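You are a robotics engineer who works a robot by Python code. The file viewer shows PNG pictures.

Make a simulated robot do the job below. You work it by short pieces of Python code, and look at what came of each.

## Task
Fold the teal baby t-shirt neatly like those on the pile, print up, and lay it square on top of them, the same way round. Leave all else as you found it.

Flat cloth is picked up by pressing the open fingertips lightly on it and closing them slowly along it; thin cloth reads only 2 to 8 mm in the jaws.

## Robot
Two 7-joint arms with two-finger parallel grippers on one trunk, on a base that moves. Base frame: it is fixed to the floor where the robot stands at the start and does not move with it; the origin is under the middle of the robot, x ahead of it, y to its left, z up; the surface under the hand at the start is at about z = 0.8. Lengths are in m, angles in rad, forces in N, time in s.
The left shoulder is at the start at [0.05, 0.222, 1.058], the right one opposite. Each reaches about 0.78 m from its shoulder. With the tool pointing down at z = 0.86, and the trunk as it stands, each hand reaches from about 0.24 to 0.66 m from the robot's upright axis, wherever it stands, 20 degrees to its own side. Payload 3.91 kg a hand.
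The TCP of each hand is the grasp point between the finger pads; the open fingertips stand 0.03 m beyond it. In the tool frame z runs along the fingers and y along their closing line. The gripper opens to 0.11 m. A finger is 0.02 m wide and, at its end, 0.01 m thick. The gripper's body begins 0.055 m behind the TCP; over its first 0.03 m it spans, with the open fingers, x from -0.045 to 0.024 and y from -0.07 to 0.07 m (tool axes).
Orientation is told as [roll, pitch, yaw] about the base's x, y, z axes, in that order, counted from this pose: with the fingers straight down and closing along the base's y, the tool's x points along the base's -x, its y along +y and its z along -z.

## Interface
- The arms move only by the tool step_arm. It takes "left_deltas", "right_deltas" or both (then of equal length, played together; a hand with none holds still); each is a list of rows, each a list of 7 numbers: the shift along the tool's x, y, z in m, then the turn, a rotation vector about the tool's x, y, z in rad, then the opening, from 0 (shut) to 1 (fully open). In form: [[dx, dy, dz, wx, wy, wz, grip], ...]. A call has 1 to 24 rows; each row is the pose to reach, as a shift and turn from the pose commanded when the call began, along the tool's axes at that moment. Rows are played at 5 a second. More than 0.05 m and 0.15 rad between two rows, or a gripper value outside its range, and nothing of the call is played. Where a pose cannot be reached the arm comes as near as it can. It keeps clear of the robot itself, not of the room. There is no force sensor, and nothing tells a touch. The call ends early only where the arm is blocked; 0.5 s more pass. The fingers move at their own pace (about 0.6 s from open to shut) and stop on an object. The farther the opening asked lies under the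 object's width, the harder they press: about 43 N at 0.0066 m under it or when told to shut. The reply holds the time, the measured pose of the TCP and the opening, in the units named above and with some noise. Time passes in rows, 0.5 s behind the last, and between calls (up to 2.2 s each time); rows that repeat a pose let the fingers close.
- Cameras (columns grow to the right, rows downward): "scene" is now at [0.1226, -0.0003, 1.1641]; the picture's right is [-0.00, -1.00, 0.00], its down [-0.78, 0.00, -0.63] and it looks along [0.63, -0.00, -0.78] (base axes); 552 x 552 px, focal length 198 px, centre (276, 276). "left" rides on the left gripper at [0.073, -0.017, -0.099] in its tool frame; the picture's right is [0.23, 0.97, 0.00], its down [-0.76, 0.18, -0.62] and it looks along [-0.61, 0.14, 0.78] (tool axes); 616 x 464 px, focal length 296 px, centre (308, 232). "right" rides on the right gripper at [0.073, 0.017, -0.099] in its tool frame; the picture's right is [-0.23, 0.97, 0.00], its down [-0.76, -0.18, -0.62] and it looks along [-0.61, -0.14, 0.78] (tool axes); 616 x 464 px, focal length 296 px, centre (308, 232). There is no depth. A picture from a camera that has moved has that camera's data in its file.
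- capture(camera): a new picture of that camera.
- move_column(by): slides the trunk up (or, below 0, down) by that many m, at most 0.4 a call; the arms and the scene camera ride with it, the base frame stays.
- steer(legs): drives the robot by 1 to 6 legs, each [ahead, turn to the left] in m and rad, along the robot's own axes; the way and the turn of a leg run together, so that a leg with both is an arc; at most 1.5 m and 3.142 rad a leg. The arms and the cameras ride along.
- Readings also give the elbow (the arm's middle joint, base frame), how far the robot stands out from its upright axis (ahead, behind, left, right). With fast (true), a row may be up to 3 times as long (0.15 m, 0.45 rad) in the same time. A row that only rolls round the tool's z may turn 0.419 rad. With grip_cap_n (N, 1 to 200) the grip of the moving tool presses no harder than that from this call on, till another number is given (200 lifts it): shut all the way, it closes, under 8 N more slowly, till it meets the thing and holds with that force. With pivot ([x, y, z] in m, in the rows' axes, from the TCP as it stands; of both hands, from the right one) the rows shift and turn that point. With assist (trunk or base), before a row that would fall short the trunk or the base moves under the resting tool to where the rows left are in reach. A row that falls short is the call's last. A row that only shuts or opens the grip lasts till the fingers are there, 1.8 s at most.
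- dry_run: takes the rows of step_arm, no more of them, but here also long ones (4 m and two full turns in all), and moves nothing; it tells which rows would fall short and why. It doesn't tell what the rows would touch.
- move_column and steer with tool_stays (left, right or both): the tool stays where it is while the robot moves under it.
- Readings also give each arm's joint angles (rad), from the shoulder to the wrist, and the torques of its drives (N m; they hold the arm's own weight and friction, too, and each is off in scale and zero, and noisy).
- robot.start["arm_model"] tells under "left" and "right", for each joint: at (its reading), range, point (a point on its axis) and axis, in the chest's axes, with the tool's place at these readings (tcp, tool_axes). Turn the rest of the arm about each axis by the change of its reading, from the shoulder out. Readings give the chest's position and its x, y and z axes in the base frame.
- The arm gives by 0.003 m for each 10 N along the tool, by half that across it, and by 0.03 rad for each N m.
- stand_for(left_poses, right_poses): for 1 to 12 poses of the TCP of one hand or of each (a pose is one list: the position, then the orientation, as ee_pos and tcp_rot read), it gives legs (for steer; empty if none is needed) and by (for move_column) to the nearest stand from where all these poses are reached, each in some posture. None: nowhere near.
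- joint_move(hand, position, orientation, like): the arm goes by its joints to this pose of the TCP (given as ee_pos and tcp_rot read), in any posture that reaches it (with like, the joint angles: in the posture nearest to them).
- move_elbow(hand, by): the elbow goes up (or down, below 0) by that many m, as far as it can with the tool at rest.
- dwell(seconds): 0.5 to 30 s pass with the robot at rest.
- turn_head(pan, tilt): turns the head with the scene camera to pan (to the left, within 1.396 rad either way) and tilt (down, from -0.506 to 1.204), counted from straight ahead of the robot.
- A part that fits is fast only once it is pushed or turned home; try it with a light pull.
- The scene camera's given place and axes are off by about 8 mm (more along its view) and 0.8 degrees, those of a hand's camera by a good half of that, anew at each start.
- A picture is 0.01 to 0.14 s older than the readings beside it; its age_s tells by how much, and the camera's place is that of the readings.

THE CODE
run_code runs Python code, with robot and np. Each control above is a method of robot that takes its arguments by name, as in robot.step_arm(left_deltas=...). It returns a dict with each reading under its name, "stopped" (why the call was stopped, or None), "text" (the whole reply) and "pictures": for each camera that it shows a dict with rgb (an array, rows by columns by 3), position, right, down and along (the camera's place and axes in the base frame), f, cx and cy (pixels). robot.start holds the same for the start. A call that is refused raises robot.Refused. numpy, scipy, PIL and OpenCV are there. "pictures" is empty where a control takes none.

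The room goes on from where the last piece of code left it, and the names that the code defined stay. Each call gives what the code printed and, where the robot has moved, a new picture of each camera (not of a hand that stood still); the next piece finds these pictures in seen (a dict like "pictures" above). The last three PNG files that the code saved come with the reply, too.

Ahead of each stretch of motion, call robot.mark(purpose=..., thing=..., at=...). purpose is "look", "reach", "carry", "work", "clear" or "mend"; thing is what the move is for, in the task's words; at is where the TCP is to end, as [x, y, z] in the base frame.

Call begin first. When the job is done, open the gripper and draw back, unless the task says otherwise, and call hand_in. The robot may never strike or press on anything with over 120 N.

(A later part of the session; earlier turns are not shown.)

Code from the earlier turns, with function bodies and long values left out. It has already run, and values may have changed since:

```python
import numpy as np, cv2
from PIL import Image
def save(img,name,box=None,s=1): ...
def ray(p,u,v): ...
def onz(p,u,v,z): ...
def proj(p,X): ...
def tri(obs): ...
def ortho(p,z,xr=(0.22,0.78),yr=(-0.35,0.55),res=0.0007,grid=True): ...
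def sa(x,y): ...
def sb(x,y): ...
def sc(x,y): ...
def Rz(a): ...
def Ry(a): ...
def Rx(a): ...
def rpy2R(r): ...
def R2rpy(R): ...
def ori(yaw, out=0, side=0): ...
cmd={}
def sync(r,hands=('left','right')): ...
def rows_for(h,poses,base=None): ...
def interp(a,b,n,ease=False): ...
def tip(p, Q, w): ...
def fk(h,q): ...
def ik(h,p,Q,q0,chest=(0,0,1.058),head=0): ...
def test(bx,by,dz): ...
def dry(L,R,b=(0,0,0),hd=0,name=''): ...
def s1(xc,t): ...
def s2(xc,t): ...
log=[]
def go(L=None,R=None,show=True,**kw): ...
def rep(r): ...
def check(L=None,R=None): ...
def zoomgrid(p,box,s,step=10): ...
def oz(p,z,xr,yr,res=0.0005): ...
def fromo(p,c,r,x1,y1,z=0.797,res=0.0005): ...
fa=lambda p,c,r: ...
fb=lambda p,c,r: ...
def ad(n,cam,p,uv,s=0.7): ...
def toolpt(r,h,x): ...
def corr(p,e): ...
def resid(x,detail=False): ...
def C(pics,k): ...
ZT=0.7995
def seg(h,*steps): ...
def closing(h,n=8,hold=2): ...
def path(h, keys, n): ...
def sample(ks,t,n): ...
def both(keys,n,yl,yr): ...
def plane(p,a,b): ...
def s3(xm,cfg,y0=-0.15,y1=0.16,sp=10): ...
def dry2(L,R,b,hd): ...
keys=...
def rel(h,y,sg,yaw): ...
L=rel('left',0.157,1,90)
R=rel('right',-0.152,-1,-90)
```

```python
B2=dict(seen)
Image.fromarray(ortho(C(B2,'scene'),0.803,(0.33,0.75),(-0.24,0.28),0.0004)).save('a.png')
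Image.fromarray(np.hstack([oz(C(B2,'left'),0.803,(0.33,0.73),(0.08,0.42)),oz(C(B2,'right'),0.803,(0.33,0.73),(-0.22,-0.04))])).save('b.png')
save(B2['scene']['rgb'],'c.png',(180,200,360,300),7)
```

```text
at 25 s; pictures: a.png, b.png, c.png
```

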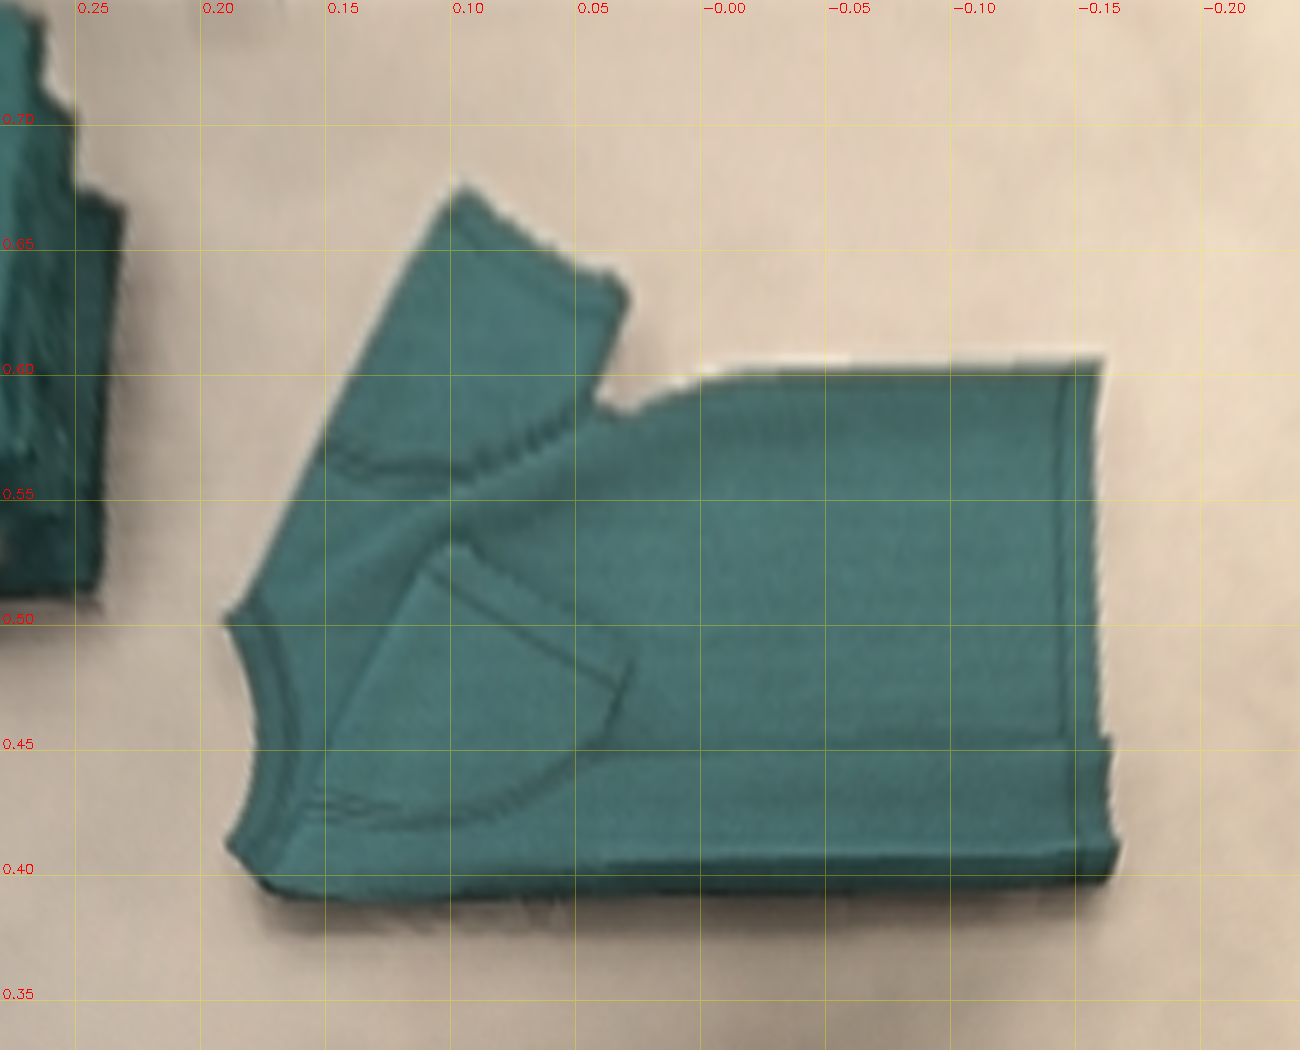

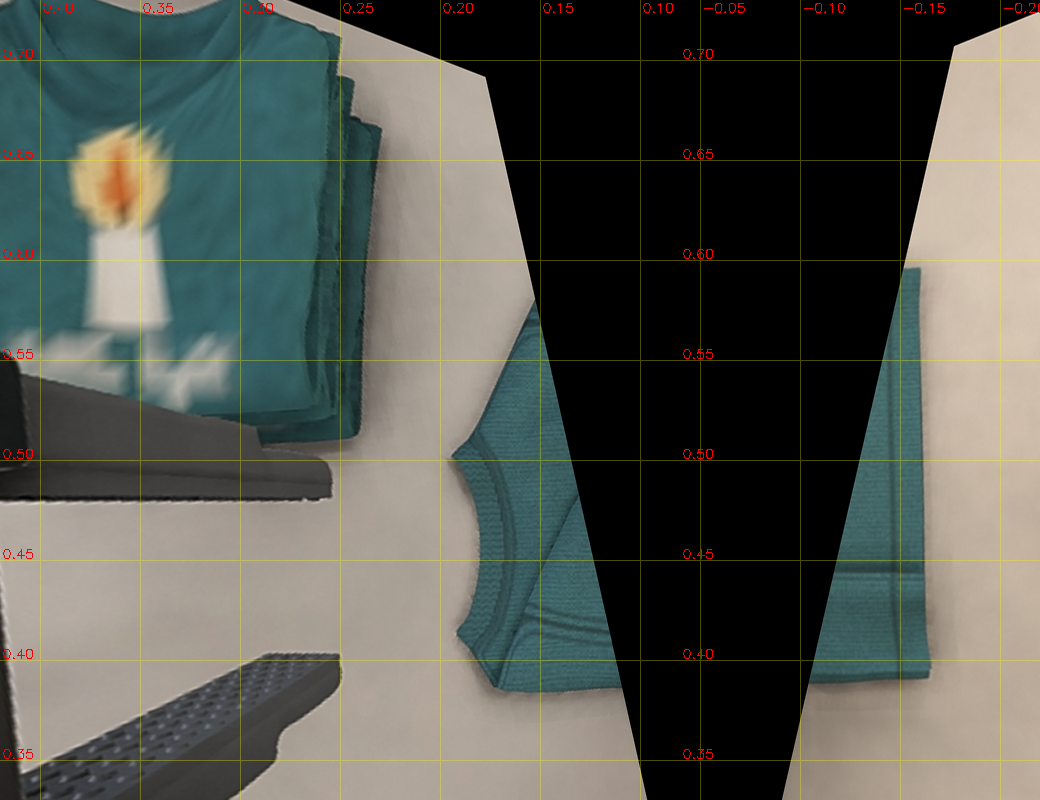

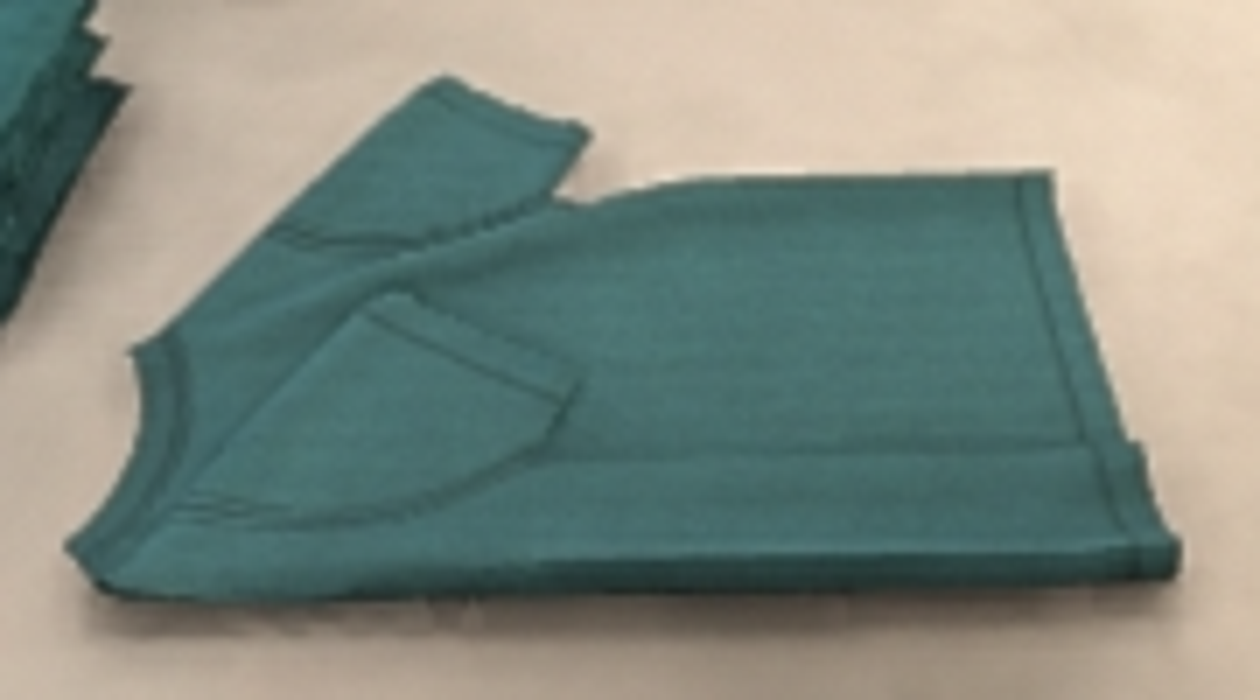

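```python
def S2():
    L=[tip([x,0.088,ZT+z],ori(90,o),0.035) for x,z,o in [(0.645,0.05,0),(0.645,0,0),(0.54,0.09,15),(0.449,0.016,35),(0.43,0.04,30)]]
    R=[tip([x,-0.148,ZT+z],ori(-90,o),0.03) for x,z,o in [(0.576,0.05,0),(0.576,0,0),(0.535,0.03,15),(0.508,0.014,35),(0.49,0.04,30)]]
    return L,R
def S3(sp,se,y1=0.14):
    path=[(-0.145,0.05,0),(-0.145,0,0),(0,0.14,0),(y1,0.018,se),(y1+0.02,0.05,se)]
    return [tip([0.517,y,ZT+z],ori(179,-sp*0.5,s),0.04) for y,z,s in path],[tip([0.406,y,ZT+z],ori(0,sp*1.5,s),0.04) for y,z,s in path]
def S4():
    return [tip(p,ori(yw,o),0.04) for p,yw,o in [((0.461,0.03,ZT),0,0),((0.461,0.15,ZT+0.2),0,0),((0.72,0.308,1.04),90,25),((0.53,0.308,0.865),90,35),((0.50,0.308,0.88),90,30)]],None
for bx in (0.04,0.06):
    b=(bx,0,0)
    print(bx,'S2',dry2(*S2(),b,0))
    for hd in (0,5):
        for sp,se in [(0,0),(6,0),(6,-10)]: print(bx,hd,'S3',sp,se,dry2(*S3(sp,se),b,hd))
    print(bx,'S4',dry2(*S4(),b,0))
```

```text
0.04 S2 every row is in reach
0.04 0 S3 0 0 every row is in reach
0.04 0 S3 6 0 every row is in reach
0.04 0 S3 6 -10 every row is in reach
0.04 5 S3 0 0 left : row 1, 2 (row 1: joint 2 at its end ; short by 0.022 m and 0.087 rad
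0.04 5 S3 6 0 left : row 1, 2, 3 (row 1: joint 2 at its end ; short by 0.03 m and 0.122 rad
0.04 5 S3 6 -10 left : row 1, 2, 3 (row 1: joint 2 at its end ; short by 0.03 m and 0.122 rad
0.04 S4 every row is in reach
0.06 S2 every row is in reach
0.06 0 S3 0 0 every row is in reach
0.06 0 S3 6 0 every row is in reach
0.06 0 S3 6 -10 every row is in reach
0.06 5 S3 0 0 left : row 1, 2 (row 1: joint 2 at its end ; short by 0.01 m and 0.035 rad
0.06 5 S3 6 0 left : row 1, 2 (row 1: joint 2 at its end ; short by 0.017 m and 0.07 rad
0.06 5 S3 6 -10 left : row 1, 2 (row 1: joint 2 at its end ; short by 0.017 m and 0.07 rad
0.06 S4 every row is in reach
at 25 s; pictures: scene
```

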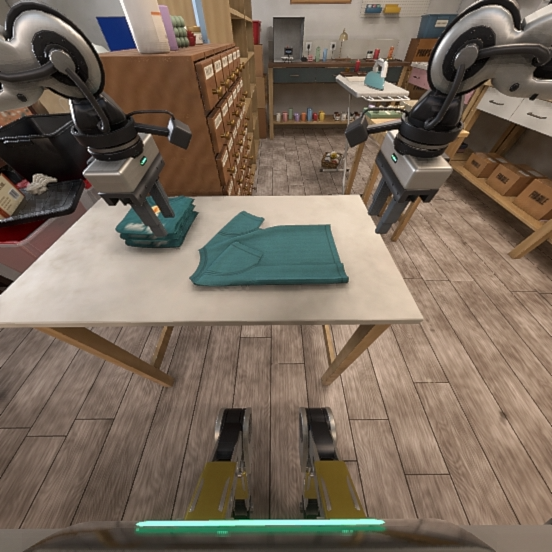

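```python
robot.mark(purpose='reach',thing='teal baby t-shirt',at=[0.645,0.088,0.86])
b0=log[-1]['robot x, y, heading']
r=robot.steer(legs=[[0.05,0.0]]);log.append(r)
b1=r['robot x, y, heading'];print(b0,b1,r['stopped'])
for h in ('left','right'):
    Rb=Rz(np.degrees(b1[2]-b0[2]))
    cmd[h][0]=Rb@(cmd[h][0]-[b0[0],b0[1],0])+[b1[0],b1[1],0];cmd[h][1]=Rb@cmd[h][1]
rep(r)
L=interp(cmd['left'],tip([0.645,0.088,ZT+0.03],ori(90),0.036),9,True)
R=interp(cmd['right'],tip([0.576,-0.148,ZT+0.03],ori(-90),0.032),9,True)
if r['stopped'] is None and check(L,R):
    r=go(L,R)
```

```text
[0.0002, -0.0006, -0.002] [0.05, -0.0002, -0.001] None
left tip [0.4977 0.2029 0.919 ] err mm [-1.8  0.2 -0.5] rot [-0.2  0.2 -0.4] open 0.0401 
   q [1.855, 0.853, -1.669, 1.847, -1.442, 1.574, -0.586] tq [11.57, -1.06, 5.83, -0.15, -0.05, -0.2, -0.02]
right tip [ 0.499  -0.1975  0.9198] err mm [-1.  -1.3  0.3] rot [-0.   0.1  0.2] open 0.0401 
   q [1.963, 0.824, -1.805, 1.843, -1.388, 1.501, -0.585] tq [11.4, -1.06, 5.94, -1.44, -0.09, -0.14, -0.03]
t 26.0 chest [0.0494, 0.0005, 1.0582]
left_deltas 9 rows, max step 0.029 m 0.015 rad
right_deltas 9 rows, max step 0.018 m 0.015 rad
every row is in reach
left tip [0.6429 0.0864 0.8291] err mm [-2.  -1.6 -0.4] rot [-0.1  0.2 -0.1] open 0.0369 
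   q [1.599, 0.122, -1.695, 0.749, -1.463, 1.51, -0.949] tq [16.6, 0.63, 4.06, 0.56, -0.04, -0.16, 0.05]
right tip [ 0.5759 -0.1484  0.8286] err mm [-0.1 -0.4 -0.9] rot [-0.1 -0.   0.1] open 0.0319 
   q [1.714, 0.487, -1.834, 1.346, -1.403, 1.412, -0.745] tq [14.62, 0.11, 5.5, -0.72, -0.03, -0.04, 0.01]
t 28.3 chest [0.0494, 0.0005, 1.0582]
at 28 s; pictures: scene, right, left
```

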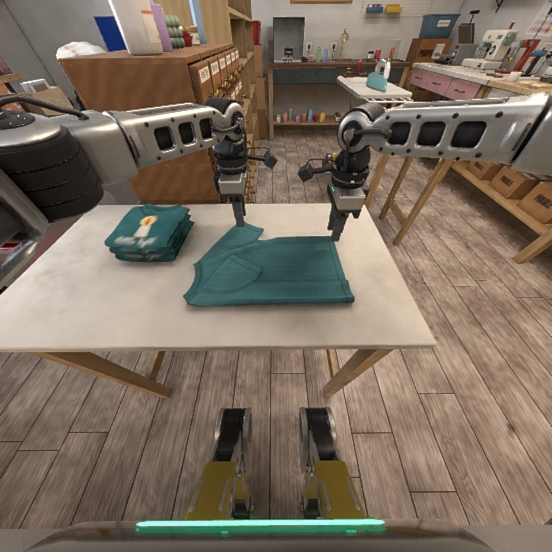

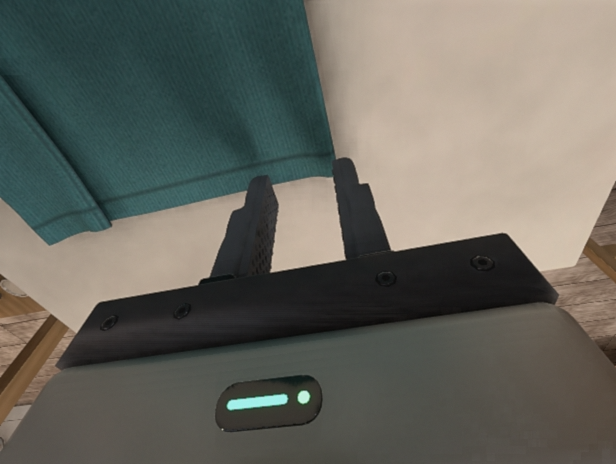

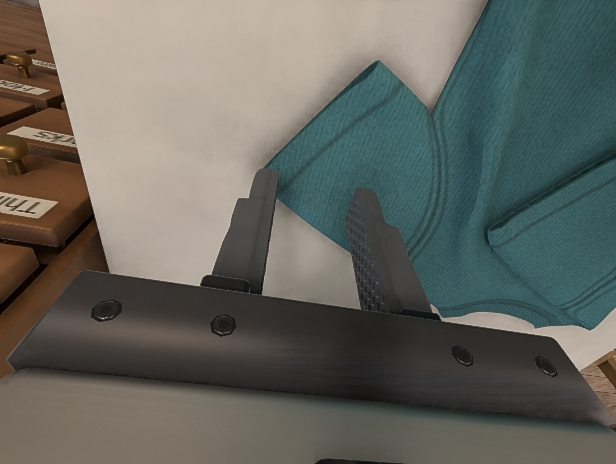

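```python
B3=dict(seen)
Image.fromarray(np.hstack([oz(C(B3,'left'),0.802,(0.42,0.72),(-0.02,0.2),0.0004),oz(C(B3,'right'),0.802,(0.42,0.72),(-0.22,-0.04),0.0004)])).save('a.png')
```

```text
at 28 s; pictures: a.png
```

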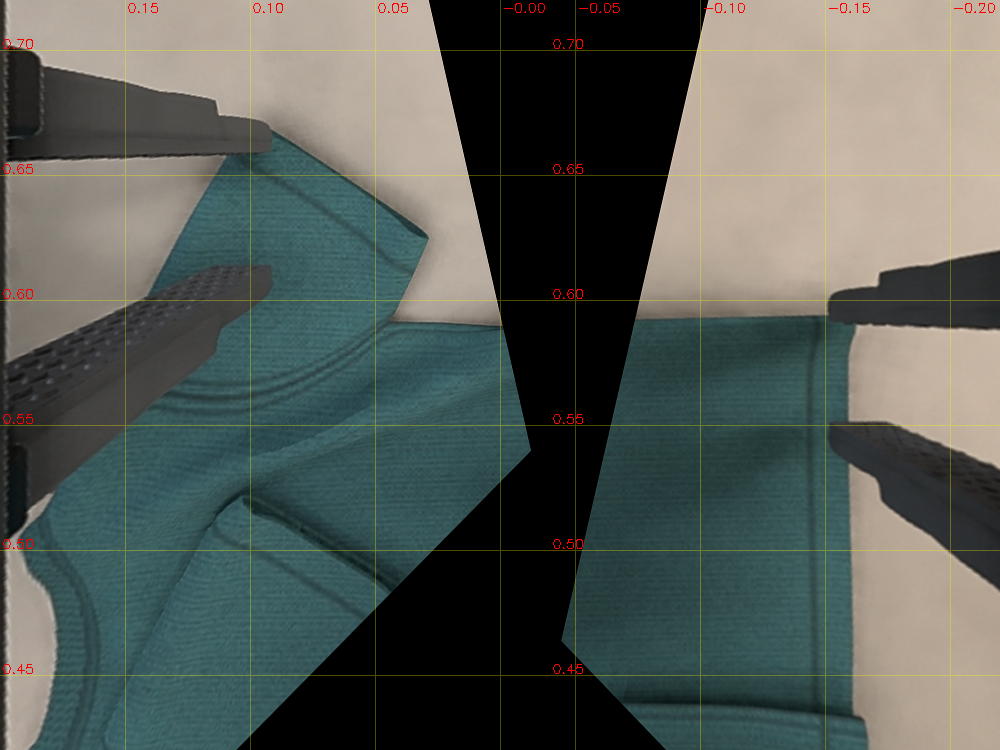

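```python
def pinch_rows(p,Q,w,still,n=6,zs=(0.012,0.004,0.0),wend=0.003):
    # p: fingertip midpoint at press depth; still: unit vector towards the finger that stays still (or 0)
    p=np.array(p,float);still=np.array(still,float)
    out=[tip(p+[0,0,z],Q,w) for z in zs]+[tip(p,Q,w)]
    for i in range(1,n+1):
        wi=w*(1-i/n);out.append(tip(p+still*(w-max(wi,wend))/2,Q,wi))
    return out+[out[-1]]
L=pinch_rows([0.641,0.091,ZT],ori(90),0.034,[-1,0,0])
R=pinch_rows([0.572,-0.148,ZT],ori(-90),0.030,[-1,0,0])
L=[tip([0.643,0.09,ZT+0.02],ori(90),0.034)]+L;R=[tip([0.574,-0.148,ZT+0.02],ori(-90),0.030)]+R
for a in L[:5]: a[2]=cmd['left'][2]
for a in R[:5]: a[2]=cmd['right'][2]
robot.mark(purpose='reach',thing='teal baby t-shirt',at=[0.626,0.091,0.83])
if check(L,R): r=go(L,R)
```

```text
left_deltas 12 rows, max step 0.010 m 0.000 rad
right_deltas 12 rows, max step 0.010 m 0.000 rad
every row is in reach
left tip [0.6248 0.0903 0.8034] err mm [-0.8 -0.6  3.9] rot [-0.1 -0.2 -0.2] open 0.0021 
   q [1.564, 0.201, -1.712, 0.915, -1.489, 1.45, -0.864] tq [11.49, -1.05, 2.7, 0.85, 0.22, 0.47, -0.02]
right tip [ 0.5585 -0.1489  0.8026] err mm [-0.1 -1.   3.1] rot [ 0.2 -0.3  0.2] open 0.0035 
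   q [1.677, 0.532, -1.854, 1.447, -1.452, 1.353, -0.682] tq [11.63, 0.11, 3.86, -0.11, 0.17, 0.29, -0.02]
t 30.9 chest [0.0474, -0.0007, 1.0596]
at 31 s; pictures: scene, right, left
```

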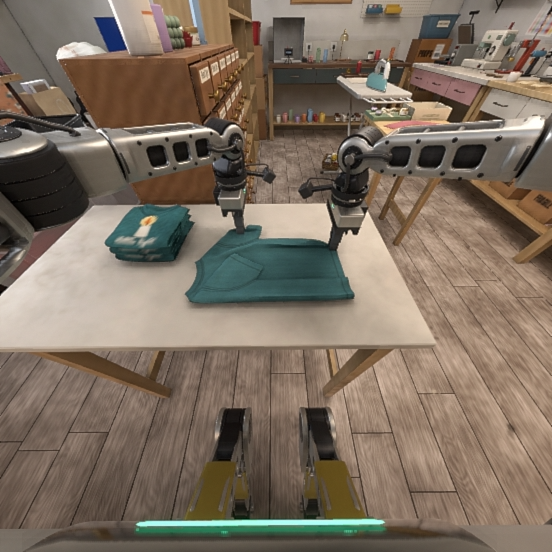

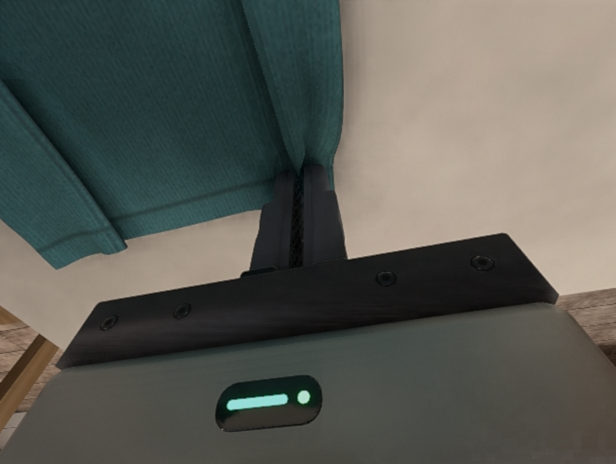

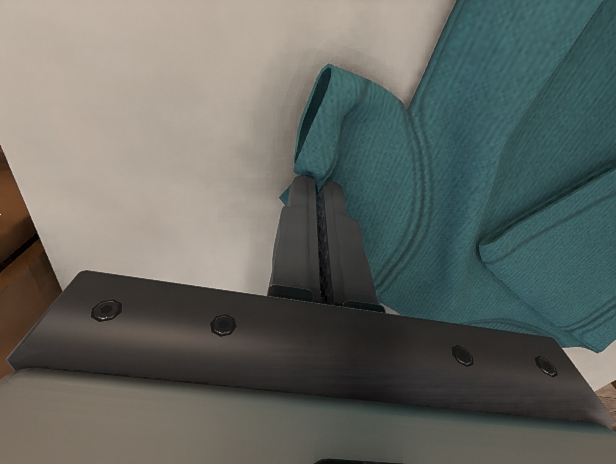

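```python
T=[0,3,6,9,12,15,18]
kl=[(0.615,0.035,4),(0.585,0.075,10),(0.54,0.095,17),(0.495,0.075,24),(0.462,0.04,31),(0.451,0.019,35)]
kr=[(0.555,0.016,4),(0.547,0.028,10),(0.535,0.036,17),(0.522,0.032,24),(0.513,0.022,31),(0.508,0.015,36)]
L=sample([cmd['left']]+[tip([x,0.092,ZT+z],ori(90,o),0) for x,z,o in kl],T,18)
R=sample([cmd['right']]+[tip([x,-0.149,ZT+z],ori(-90,o),0) for x,z,o in kr],T,18)
robot.mark(purpose='work',thing='teal baby t-shirt',at=[0.434,0.092,0.843])
if check(L,R): r=go(L,R)
```

```text
left_deltas 18 rows, max step 0.019 m 0.041 rad
right_deltas 18 rows, max step 0.006 m 0.041 rad
every row is in reach
left tip [0.4475 0.0938 0.8192] err mm [-3.3  2.1  0.8] rot [-0.3  0.4 -0.4] open 0.0021 
   q [1.693, 0.581, -1.941, 2.347, -2.311, 1.436, 0.323] tq [10.17, -0.86, 5.11, 0.93, -0.29, 0.33, -0.04]
right tip [ 0.506  -0.1481  0.8151] err mm [-2.   0.8  0.6] rot [0.1 0.  0.2] open 0.0033 
   q [1.747, 0.768, -2.025, 2.225, -2.342, 1.223, 0.105] tq [10.86, -0.6, 5.36, -0.03, -0.34, 0.11, -0.05]
t 34.9 chest [0.0488, 0.0006, 1.0599]
at 35 s; pictures: scene, right, left
```

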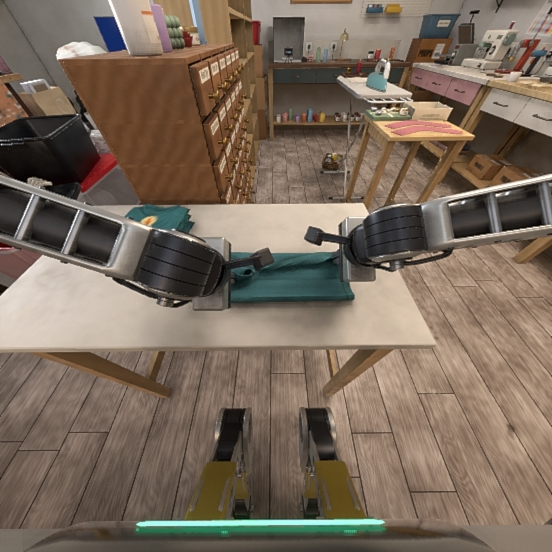

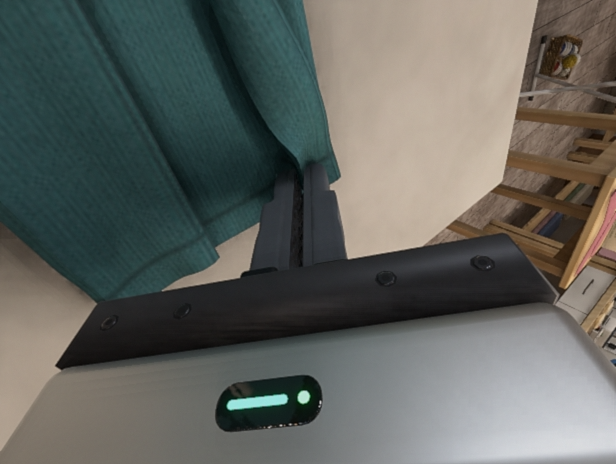

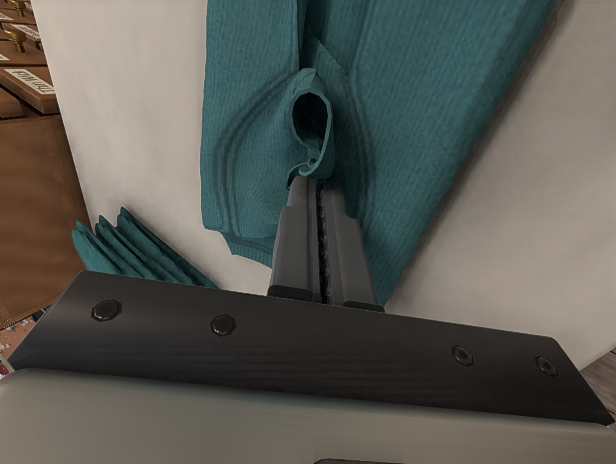

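```python
B4=dict(seen)
Image.fromarray(np.hstack([oz(C(B4,'left'),0.805,(0.35,0.62),(-0.04,0.24),0.0004),oz(C(B4,'right'),0.805,(0.35,0.62),(-0.22,-0.02),0.0004)])).save('a.png')
save(B4['scene']['rgb'],'b.png',(215,225,375,315),7)
save(B4['right']['rgb'],'c.png',(150,0,400,260),4)
```

```text
at 35 s; pictures: a.png, b.png, c.png
```

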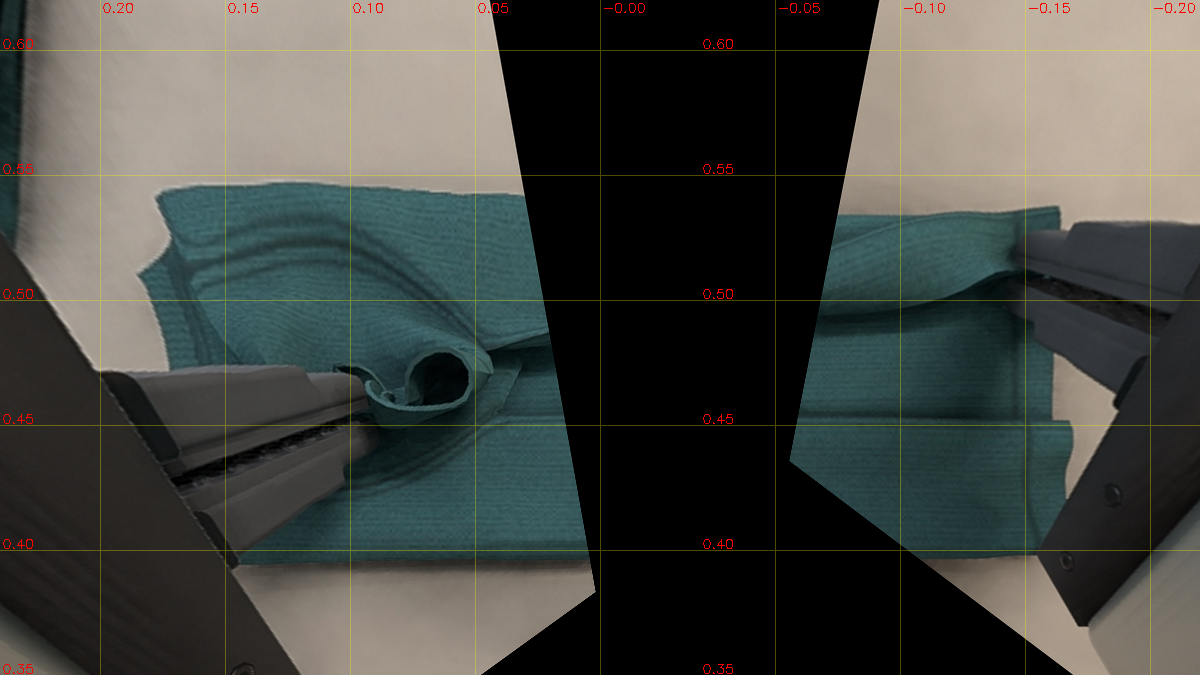

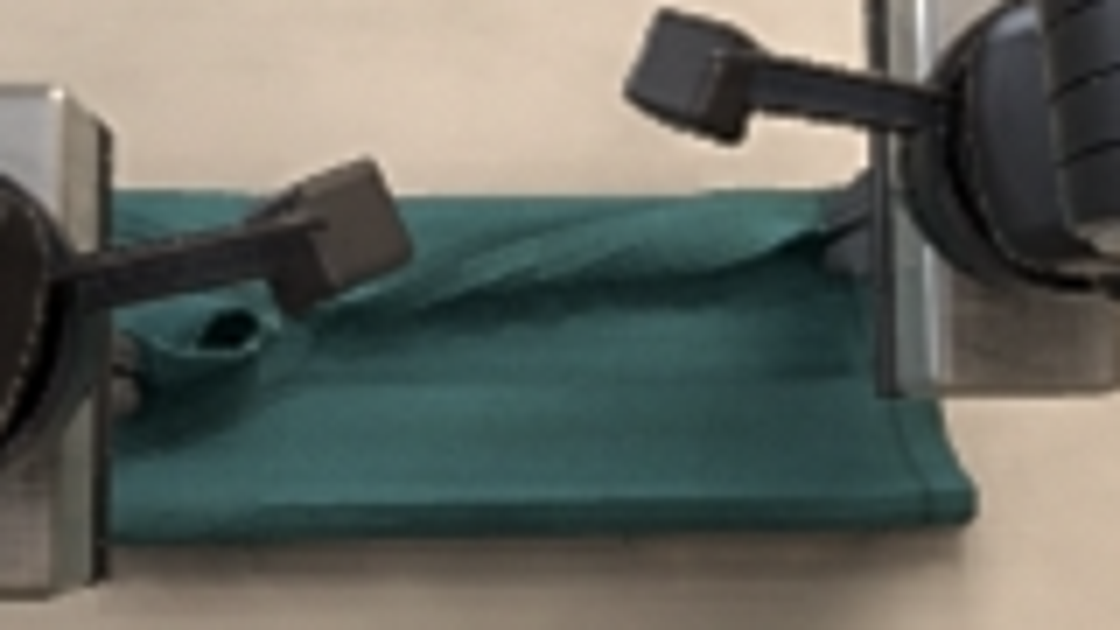

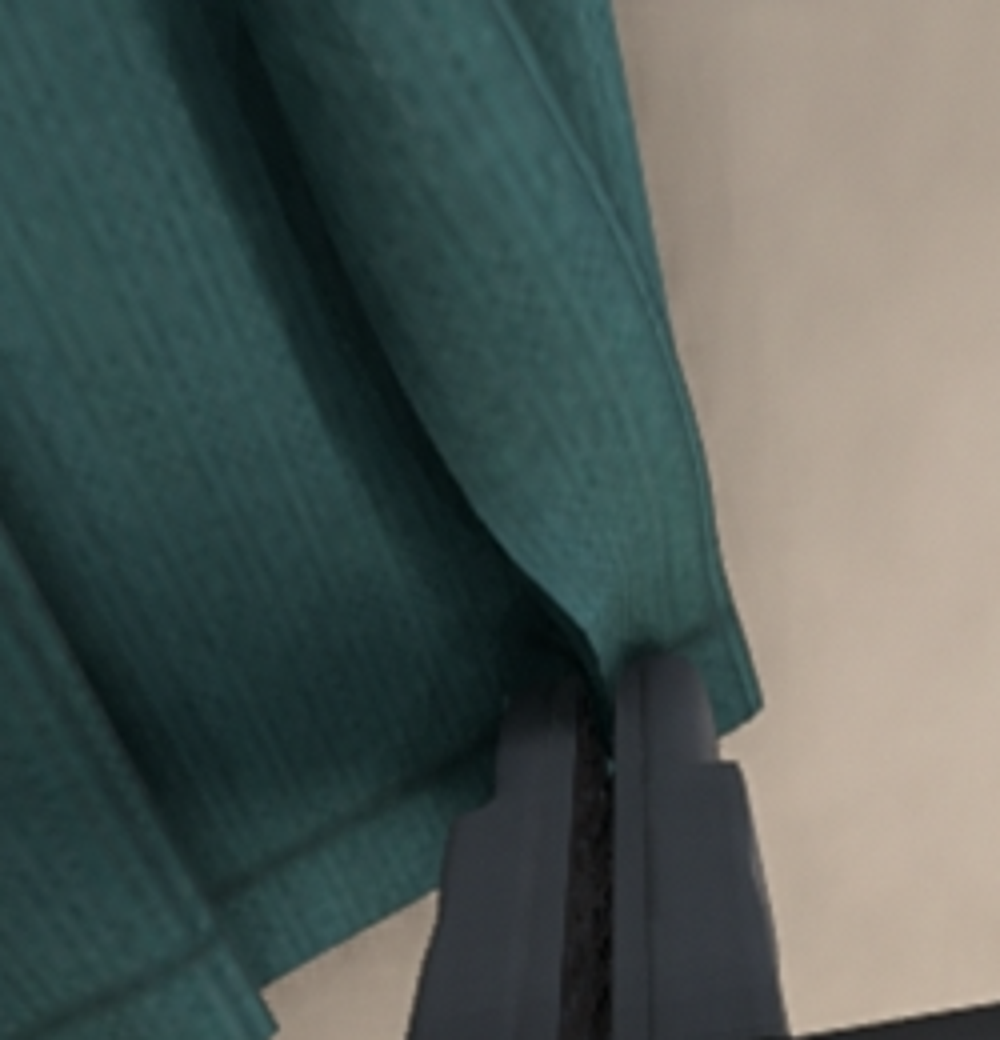

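```python
T=[0,3,8,11,16]
L=sample([cmd['left'],tip([0.445,0.092,ZT+0.019],ori(90,24),0.02),tip([0.412,0.092,ZT+0.019],ori(90,16),0.02),tip([0.41,0.092,ZT+0.055],ori(90,12),0.026),tip([0.49,0.07,ZT+0.13],ori(115,4),0.036)],T,16)
R=sample([cmd['right'],tip([0.503,-0.149,ZT+0.016],ori(-90,24),0.02),tip([0.473,-0.149,ZT+0.016],ori(-90,16),0.02),tip([0.465,-0.152,ZT+0.05],ori(-90,12),0.026),tip([0.46,-0.18,ZT+0.12],ori(-65,6),0.036)],T,16)
robot.mark(purpose='clear',thing='teal baby t-shirt',at=[0.488,0.07,0.96])
if check(L,R): r=go(L,R)
```

```text
left_deltas 16 rows, max step 0.032 m 0.092 rad
right_deltas 16 rows, max step 0.017 m 0.090 rad
every row is in reach
left tip [0.4893 0.0744 0.9299] err mm [-0.5  4.5  0.4] rot [-0.2  0.4 -0.2] open 0.036 
   q [1.855, 0.466, -1.634, 1.707, -1.368, 1.578, 0.096] tq [12.66, 0.02, 5.59, -0.29, -0.15, -0.17, -0.04]
right tip [ 0.458  -0.1826  0.9209] err mm [-2.1 -2.7  1.4] rot [ 0.1 -0.1  0.4] open 0.0359 
   q [1.998, 0.853, -1.803, 2.014, -1.377, 1.491, -0.885] tq [10.92, -2.35, 5.59, -2.0, -0.05, 0.03, 0.01]
t 38.6 chest [0.0487, 0.0007, 1.06]
at 39 s; pictures: scene, right, left
```

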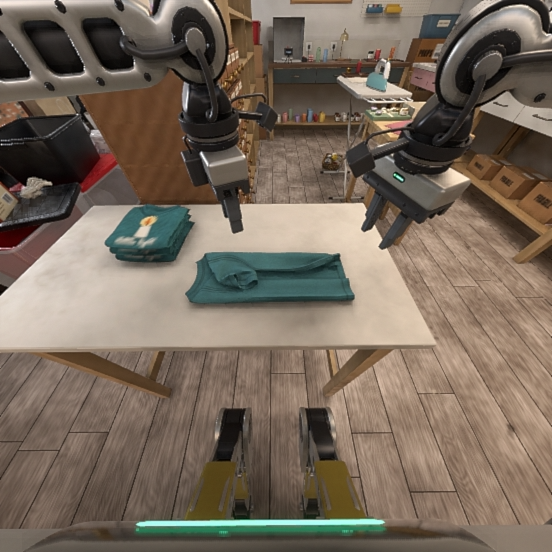

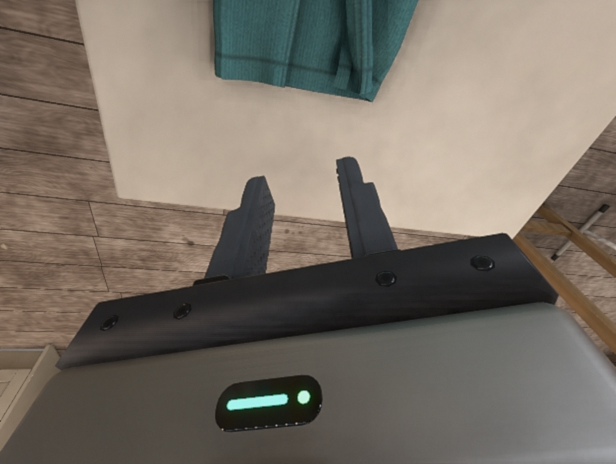

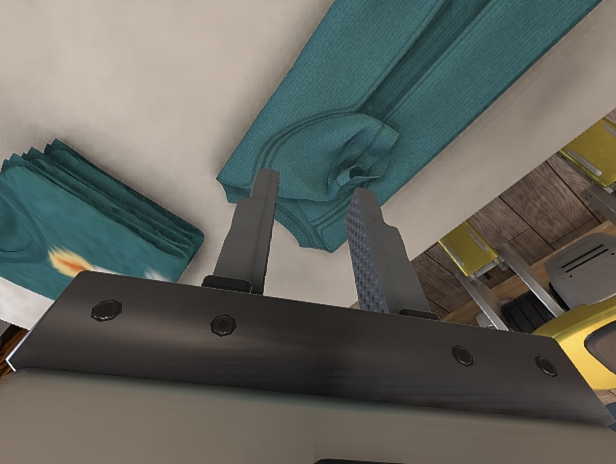

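```python
B5=dict(seen)
save(B5['left']['rgb'],'a.png',(210,70,450,270),5)
save(B5['right']['rgb'],'b.png',(200,0,430,120),5)
a=ortho(C(B5,'scene'),0.806,(0.36,0.60),(-0.2,0.24),0.0004)
b=ortho(C(B5,'left'),0.806,(0.36,0.60),(-0.2,0.24),0.0004)
c=ortho(C(B5,'right'),0.806,(0.36,0.60),(-0.2,0.24),0.0004)
b[:,800:]=c[:,800:]
Image.fromarray(np.vstack([a,b])).save('c.png')
```

```text
at 39 s; pictures: a.png, b.png, c.png
```

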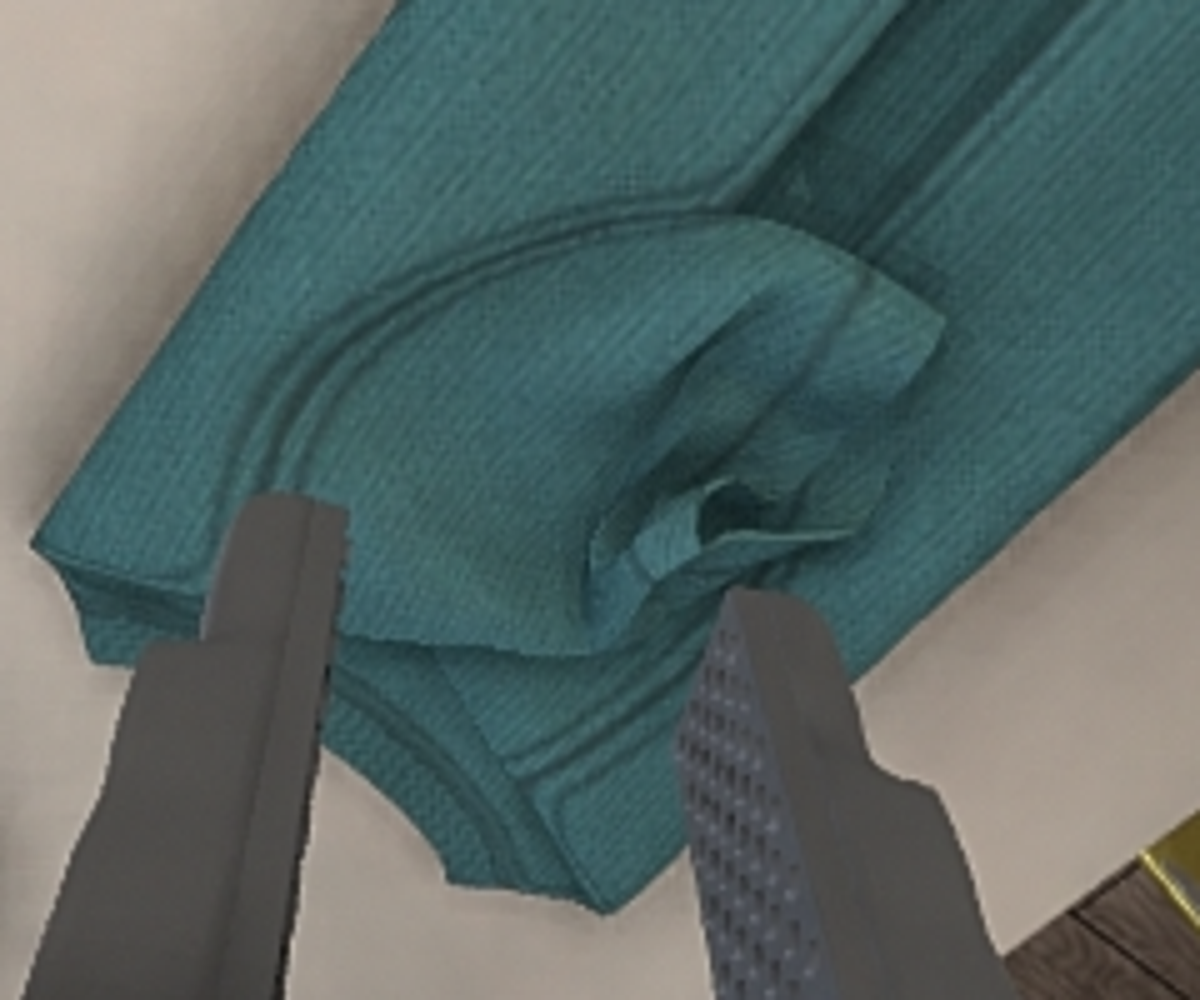

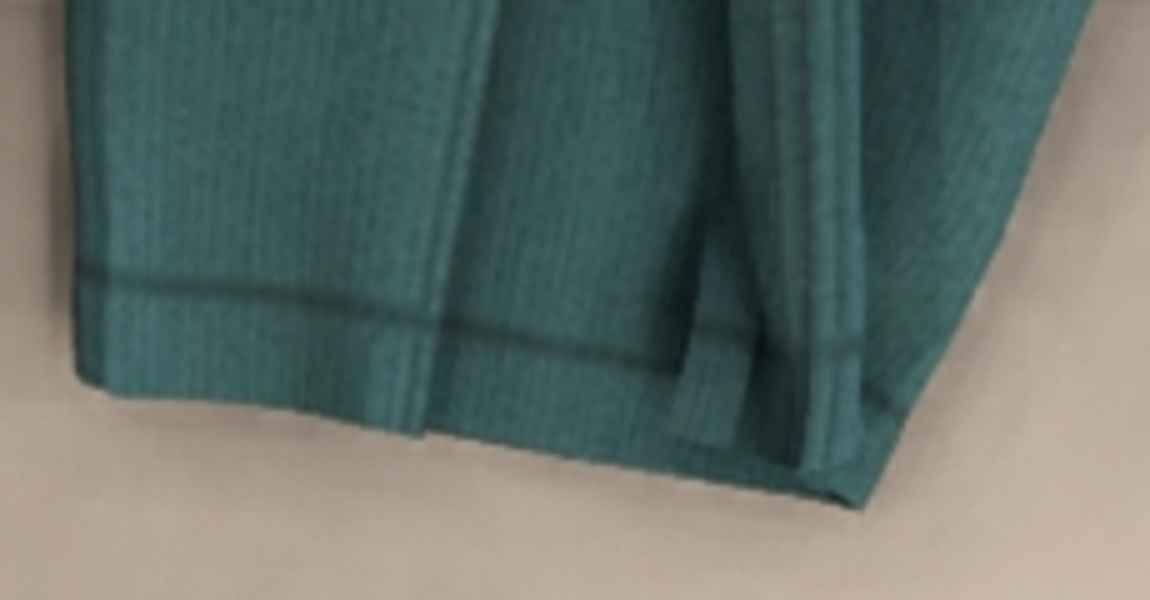

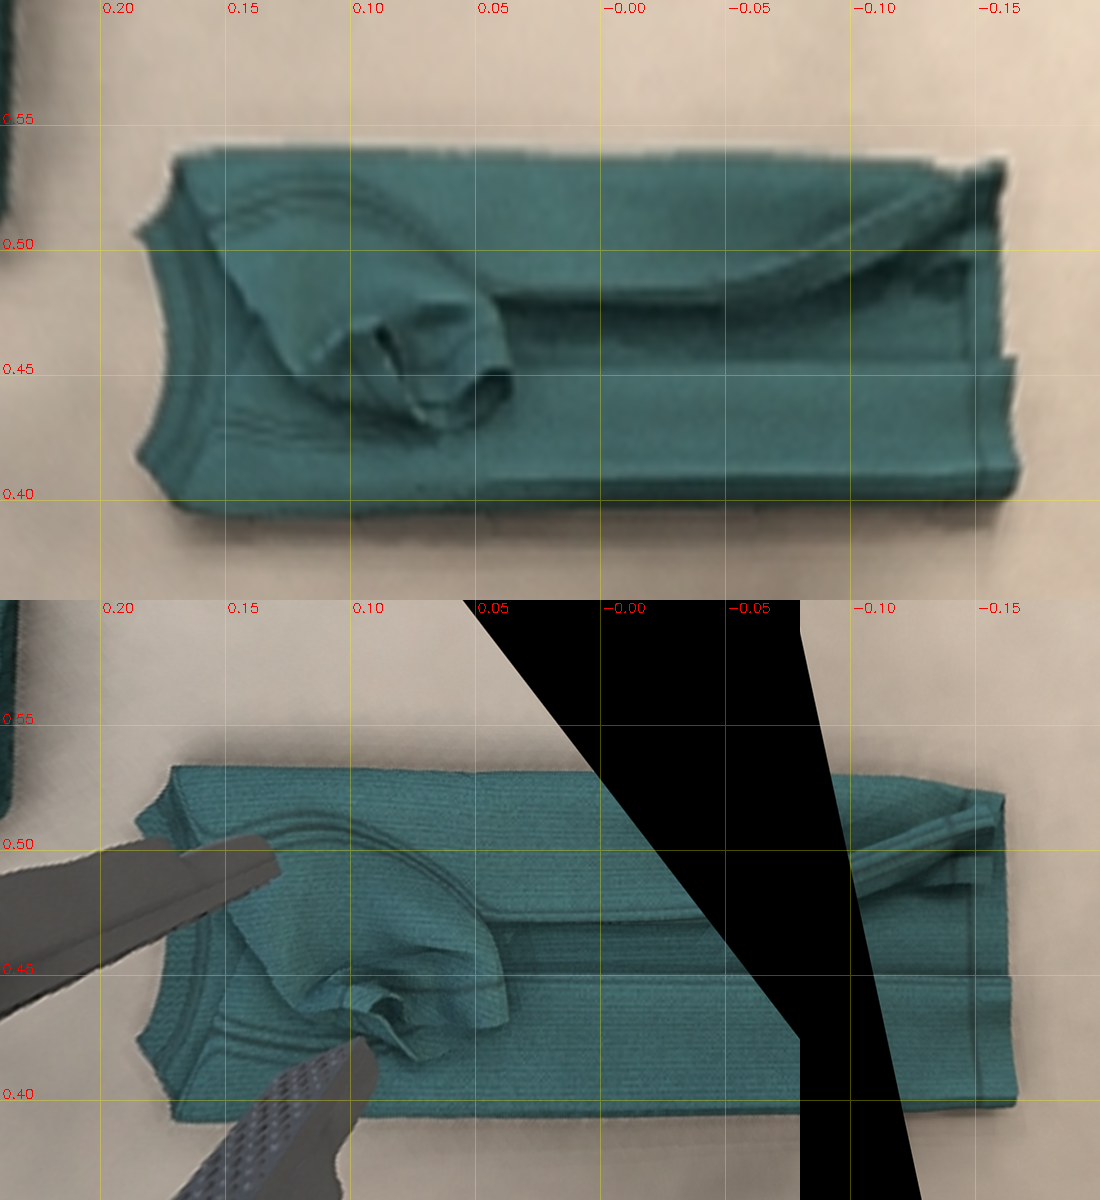

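```python
T=[0,9,11,14,17,18,21]
L=sample([cmd['left'],tip([0.478,0.087,ZT+0.04],ori(180),0.012),tip([0.468,0.087,ZT+0.025],ori(180),0.012),tip([0.432,0.089,ZT+0.019],ori(180),0.012),tip([0.428,0.089,ZT+0.007],ori(180),0.012),tip([0.428,0.089,ZT+0.007],ori(180),0.012),tip([0.43,0.089,ZT+0.04],ori(180),0.012)],T,21)
L+=interp(L[-1],tip([0.485,0.05,ZT+0.10],ori(180,-3),0.02),3)
R=interp(cmd['right'],tip([0.411,-0.165,ZT+0.06],ori(0,9),0.032),16,True)
robot.mark(purpose='work',thing='sleeve of the teal baby t-shirt',at=[0.428,0.089,0.837])
if check(L,R): r=go(L,R)
```

```text
left_deltas 24 rows, max step 0.030 m 0.126 rad
right_deltas 24 rows, max step 0.006 m 0.088 rad
every row is in reach
left tip [0.4807 0.05   0.899 ] err mm [-4.3  0.  -0.5] rot [ 0.1  0.  -0.1] open 0.0203 
   q [1.826, 0.372, -1.707, 1.609, -1.283, 1.541, 1.21] tq [13.13, 0.31, 5.53, -0.05, -0.02, -0.09, 0.0]
right tip [ 0.409  -0.1669  0.8604] err mm [-1.9 -2.   0.9] rot [ 0.1  0.1 -0. ] open 0.0322 
   q [1.902, 0.887, -1.861, 2.274, -1.585, 1.382, -1.768] tq [9.23, -1.22, 5.31, -1.01, -0.05, -0.07, -0.1]
t 43.9 chest [0.0487, 0.0007, 1.0594]
at 44 s; pictures: scene, right, left
```

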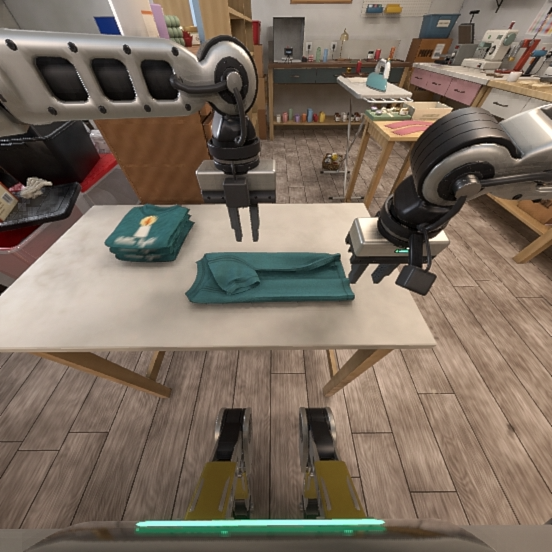

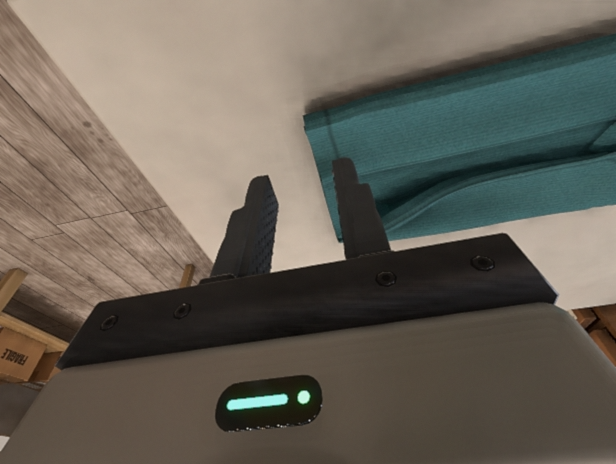

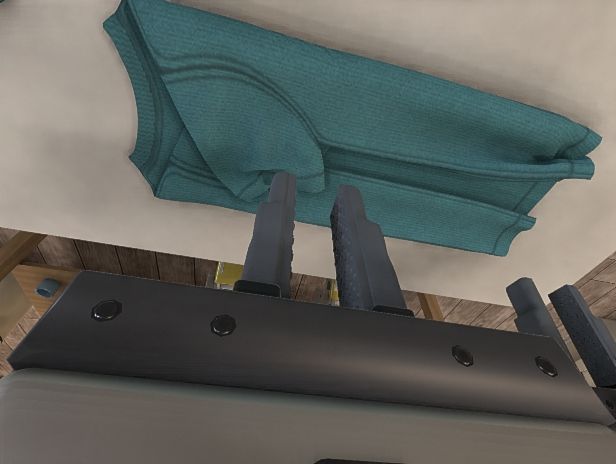

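```python
B6=dict(seen)
save(B6['left']['rgb'],'a.png',(440,90,616,270),6)
a=ortho(C(B6,'scene'),0.806,(0.36,0.58),(-0.2,0.24),0.0004)
b=ortho(C(B6,'left'),0.806,(0.36,0.58),(-0.2,0.24),0.0004)
Image.fromarray(np.vstack([a,b])).save('b.png')
Image.fromarray(ortho(C(B6,'right'),0.806,(0.36,0.58),(-0.2,0.1),0.0003)).save('c.png')
```

```text
at 44 s; pictures: a.png, b.png, c.png
```

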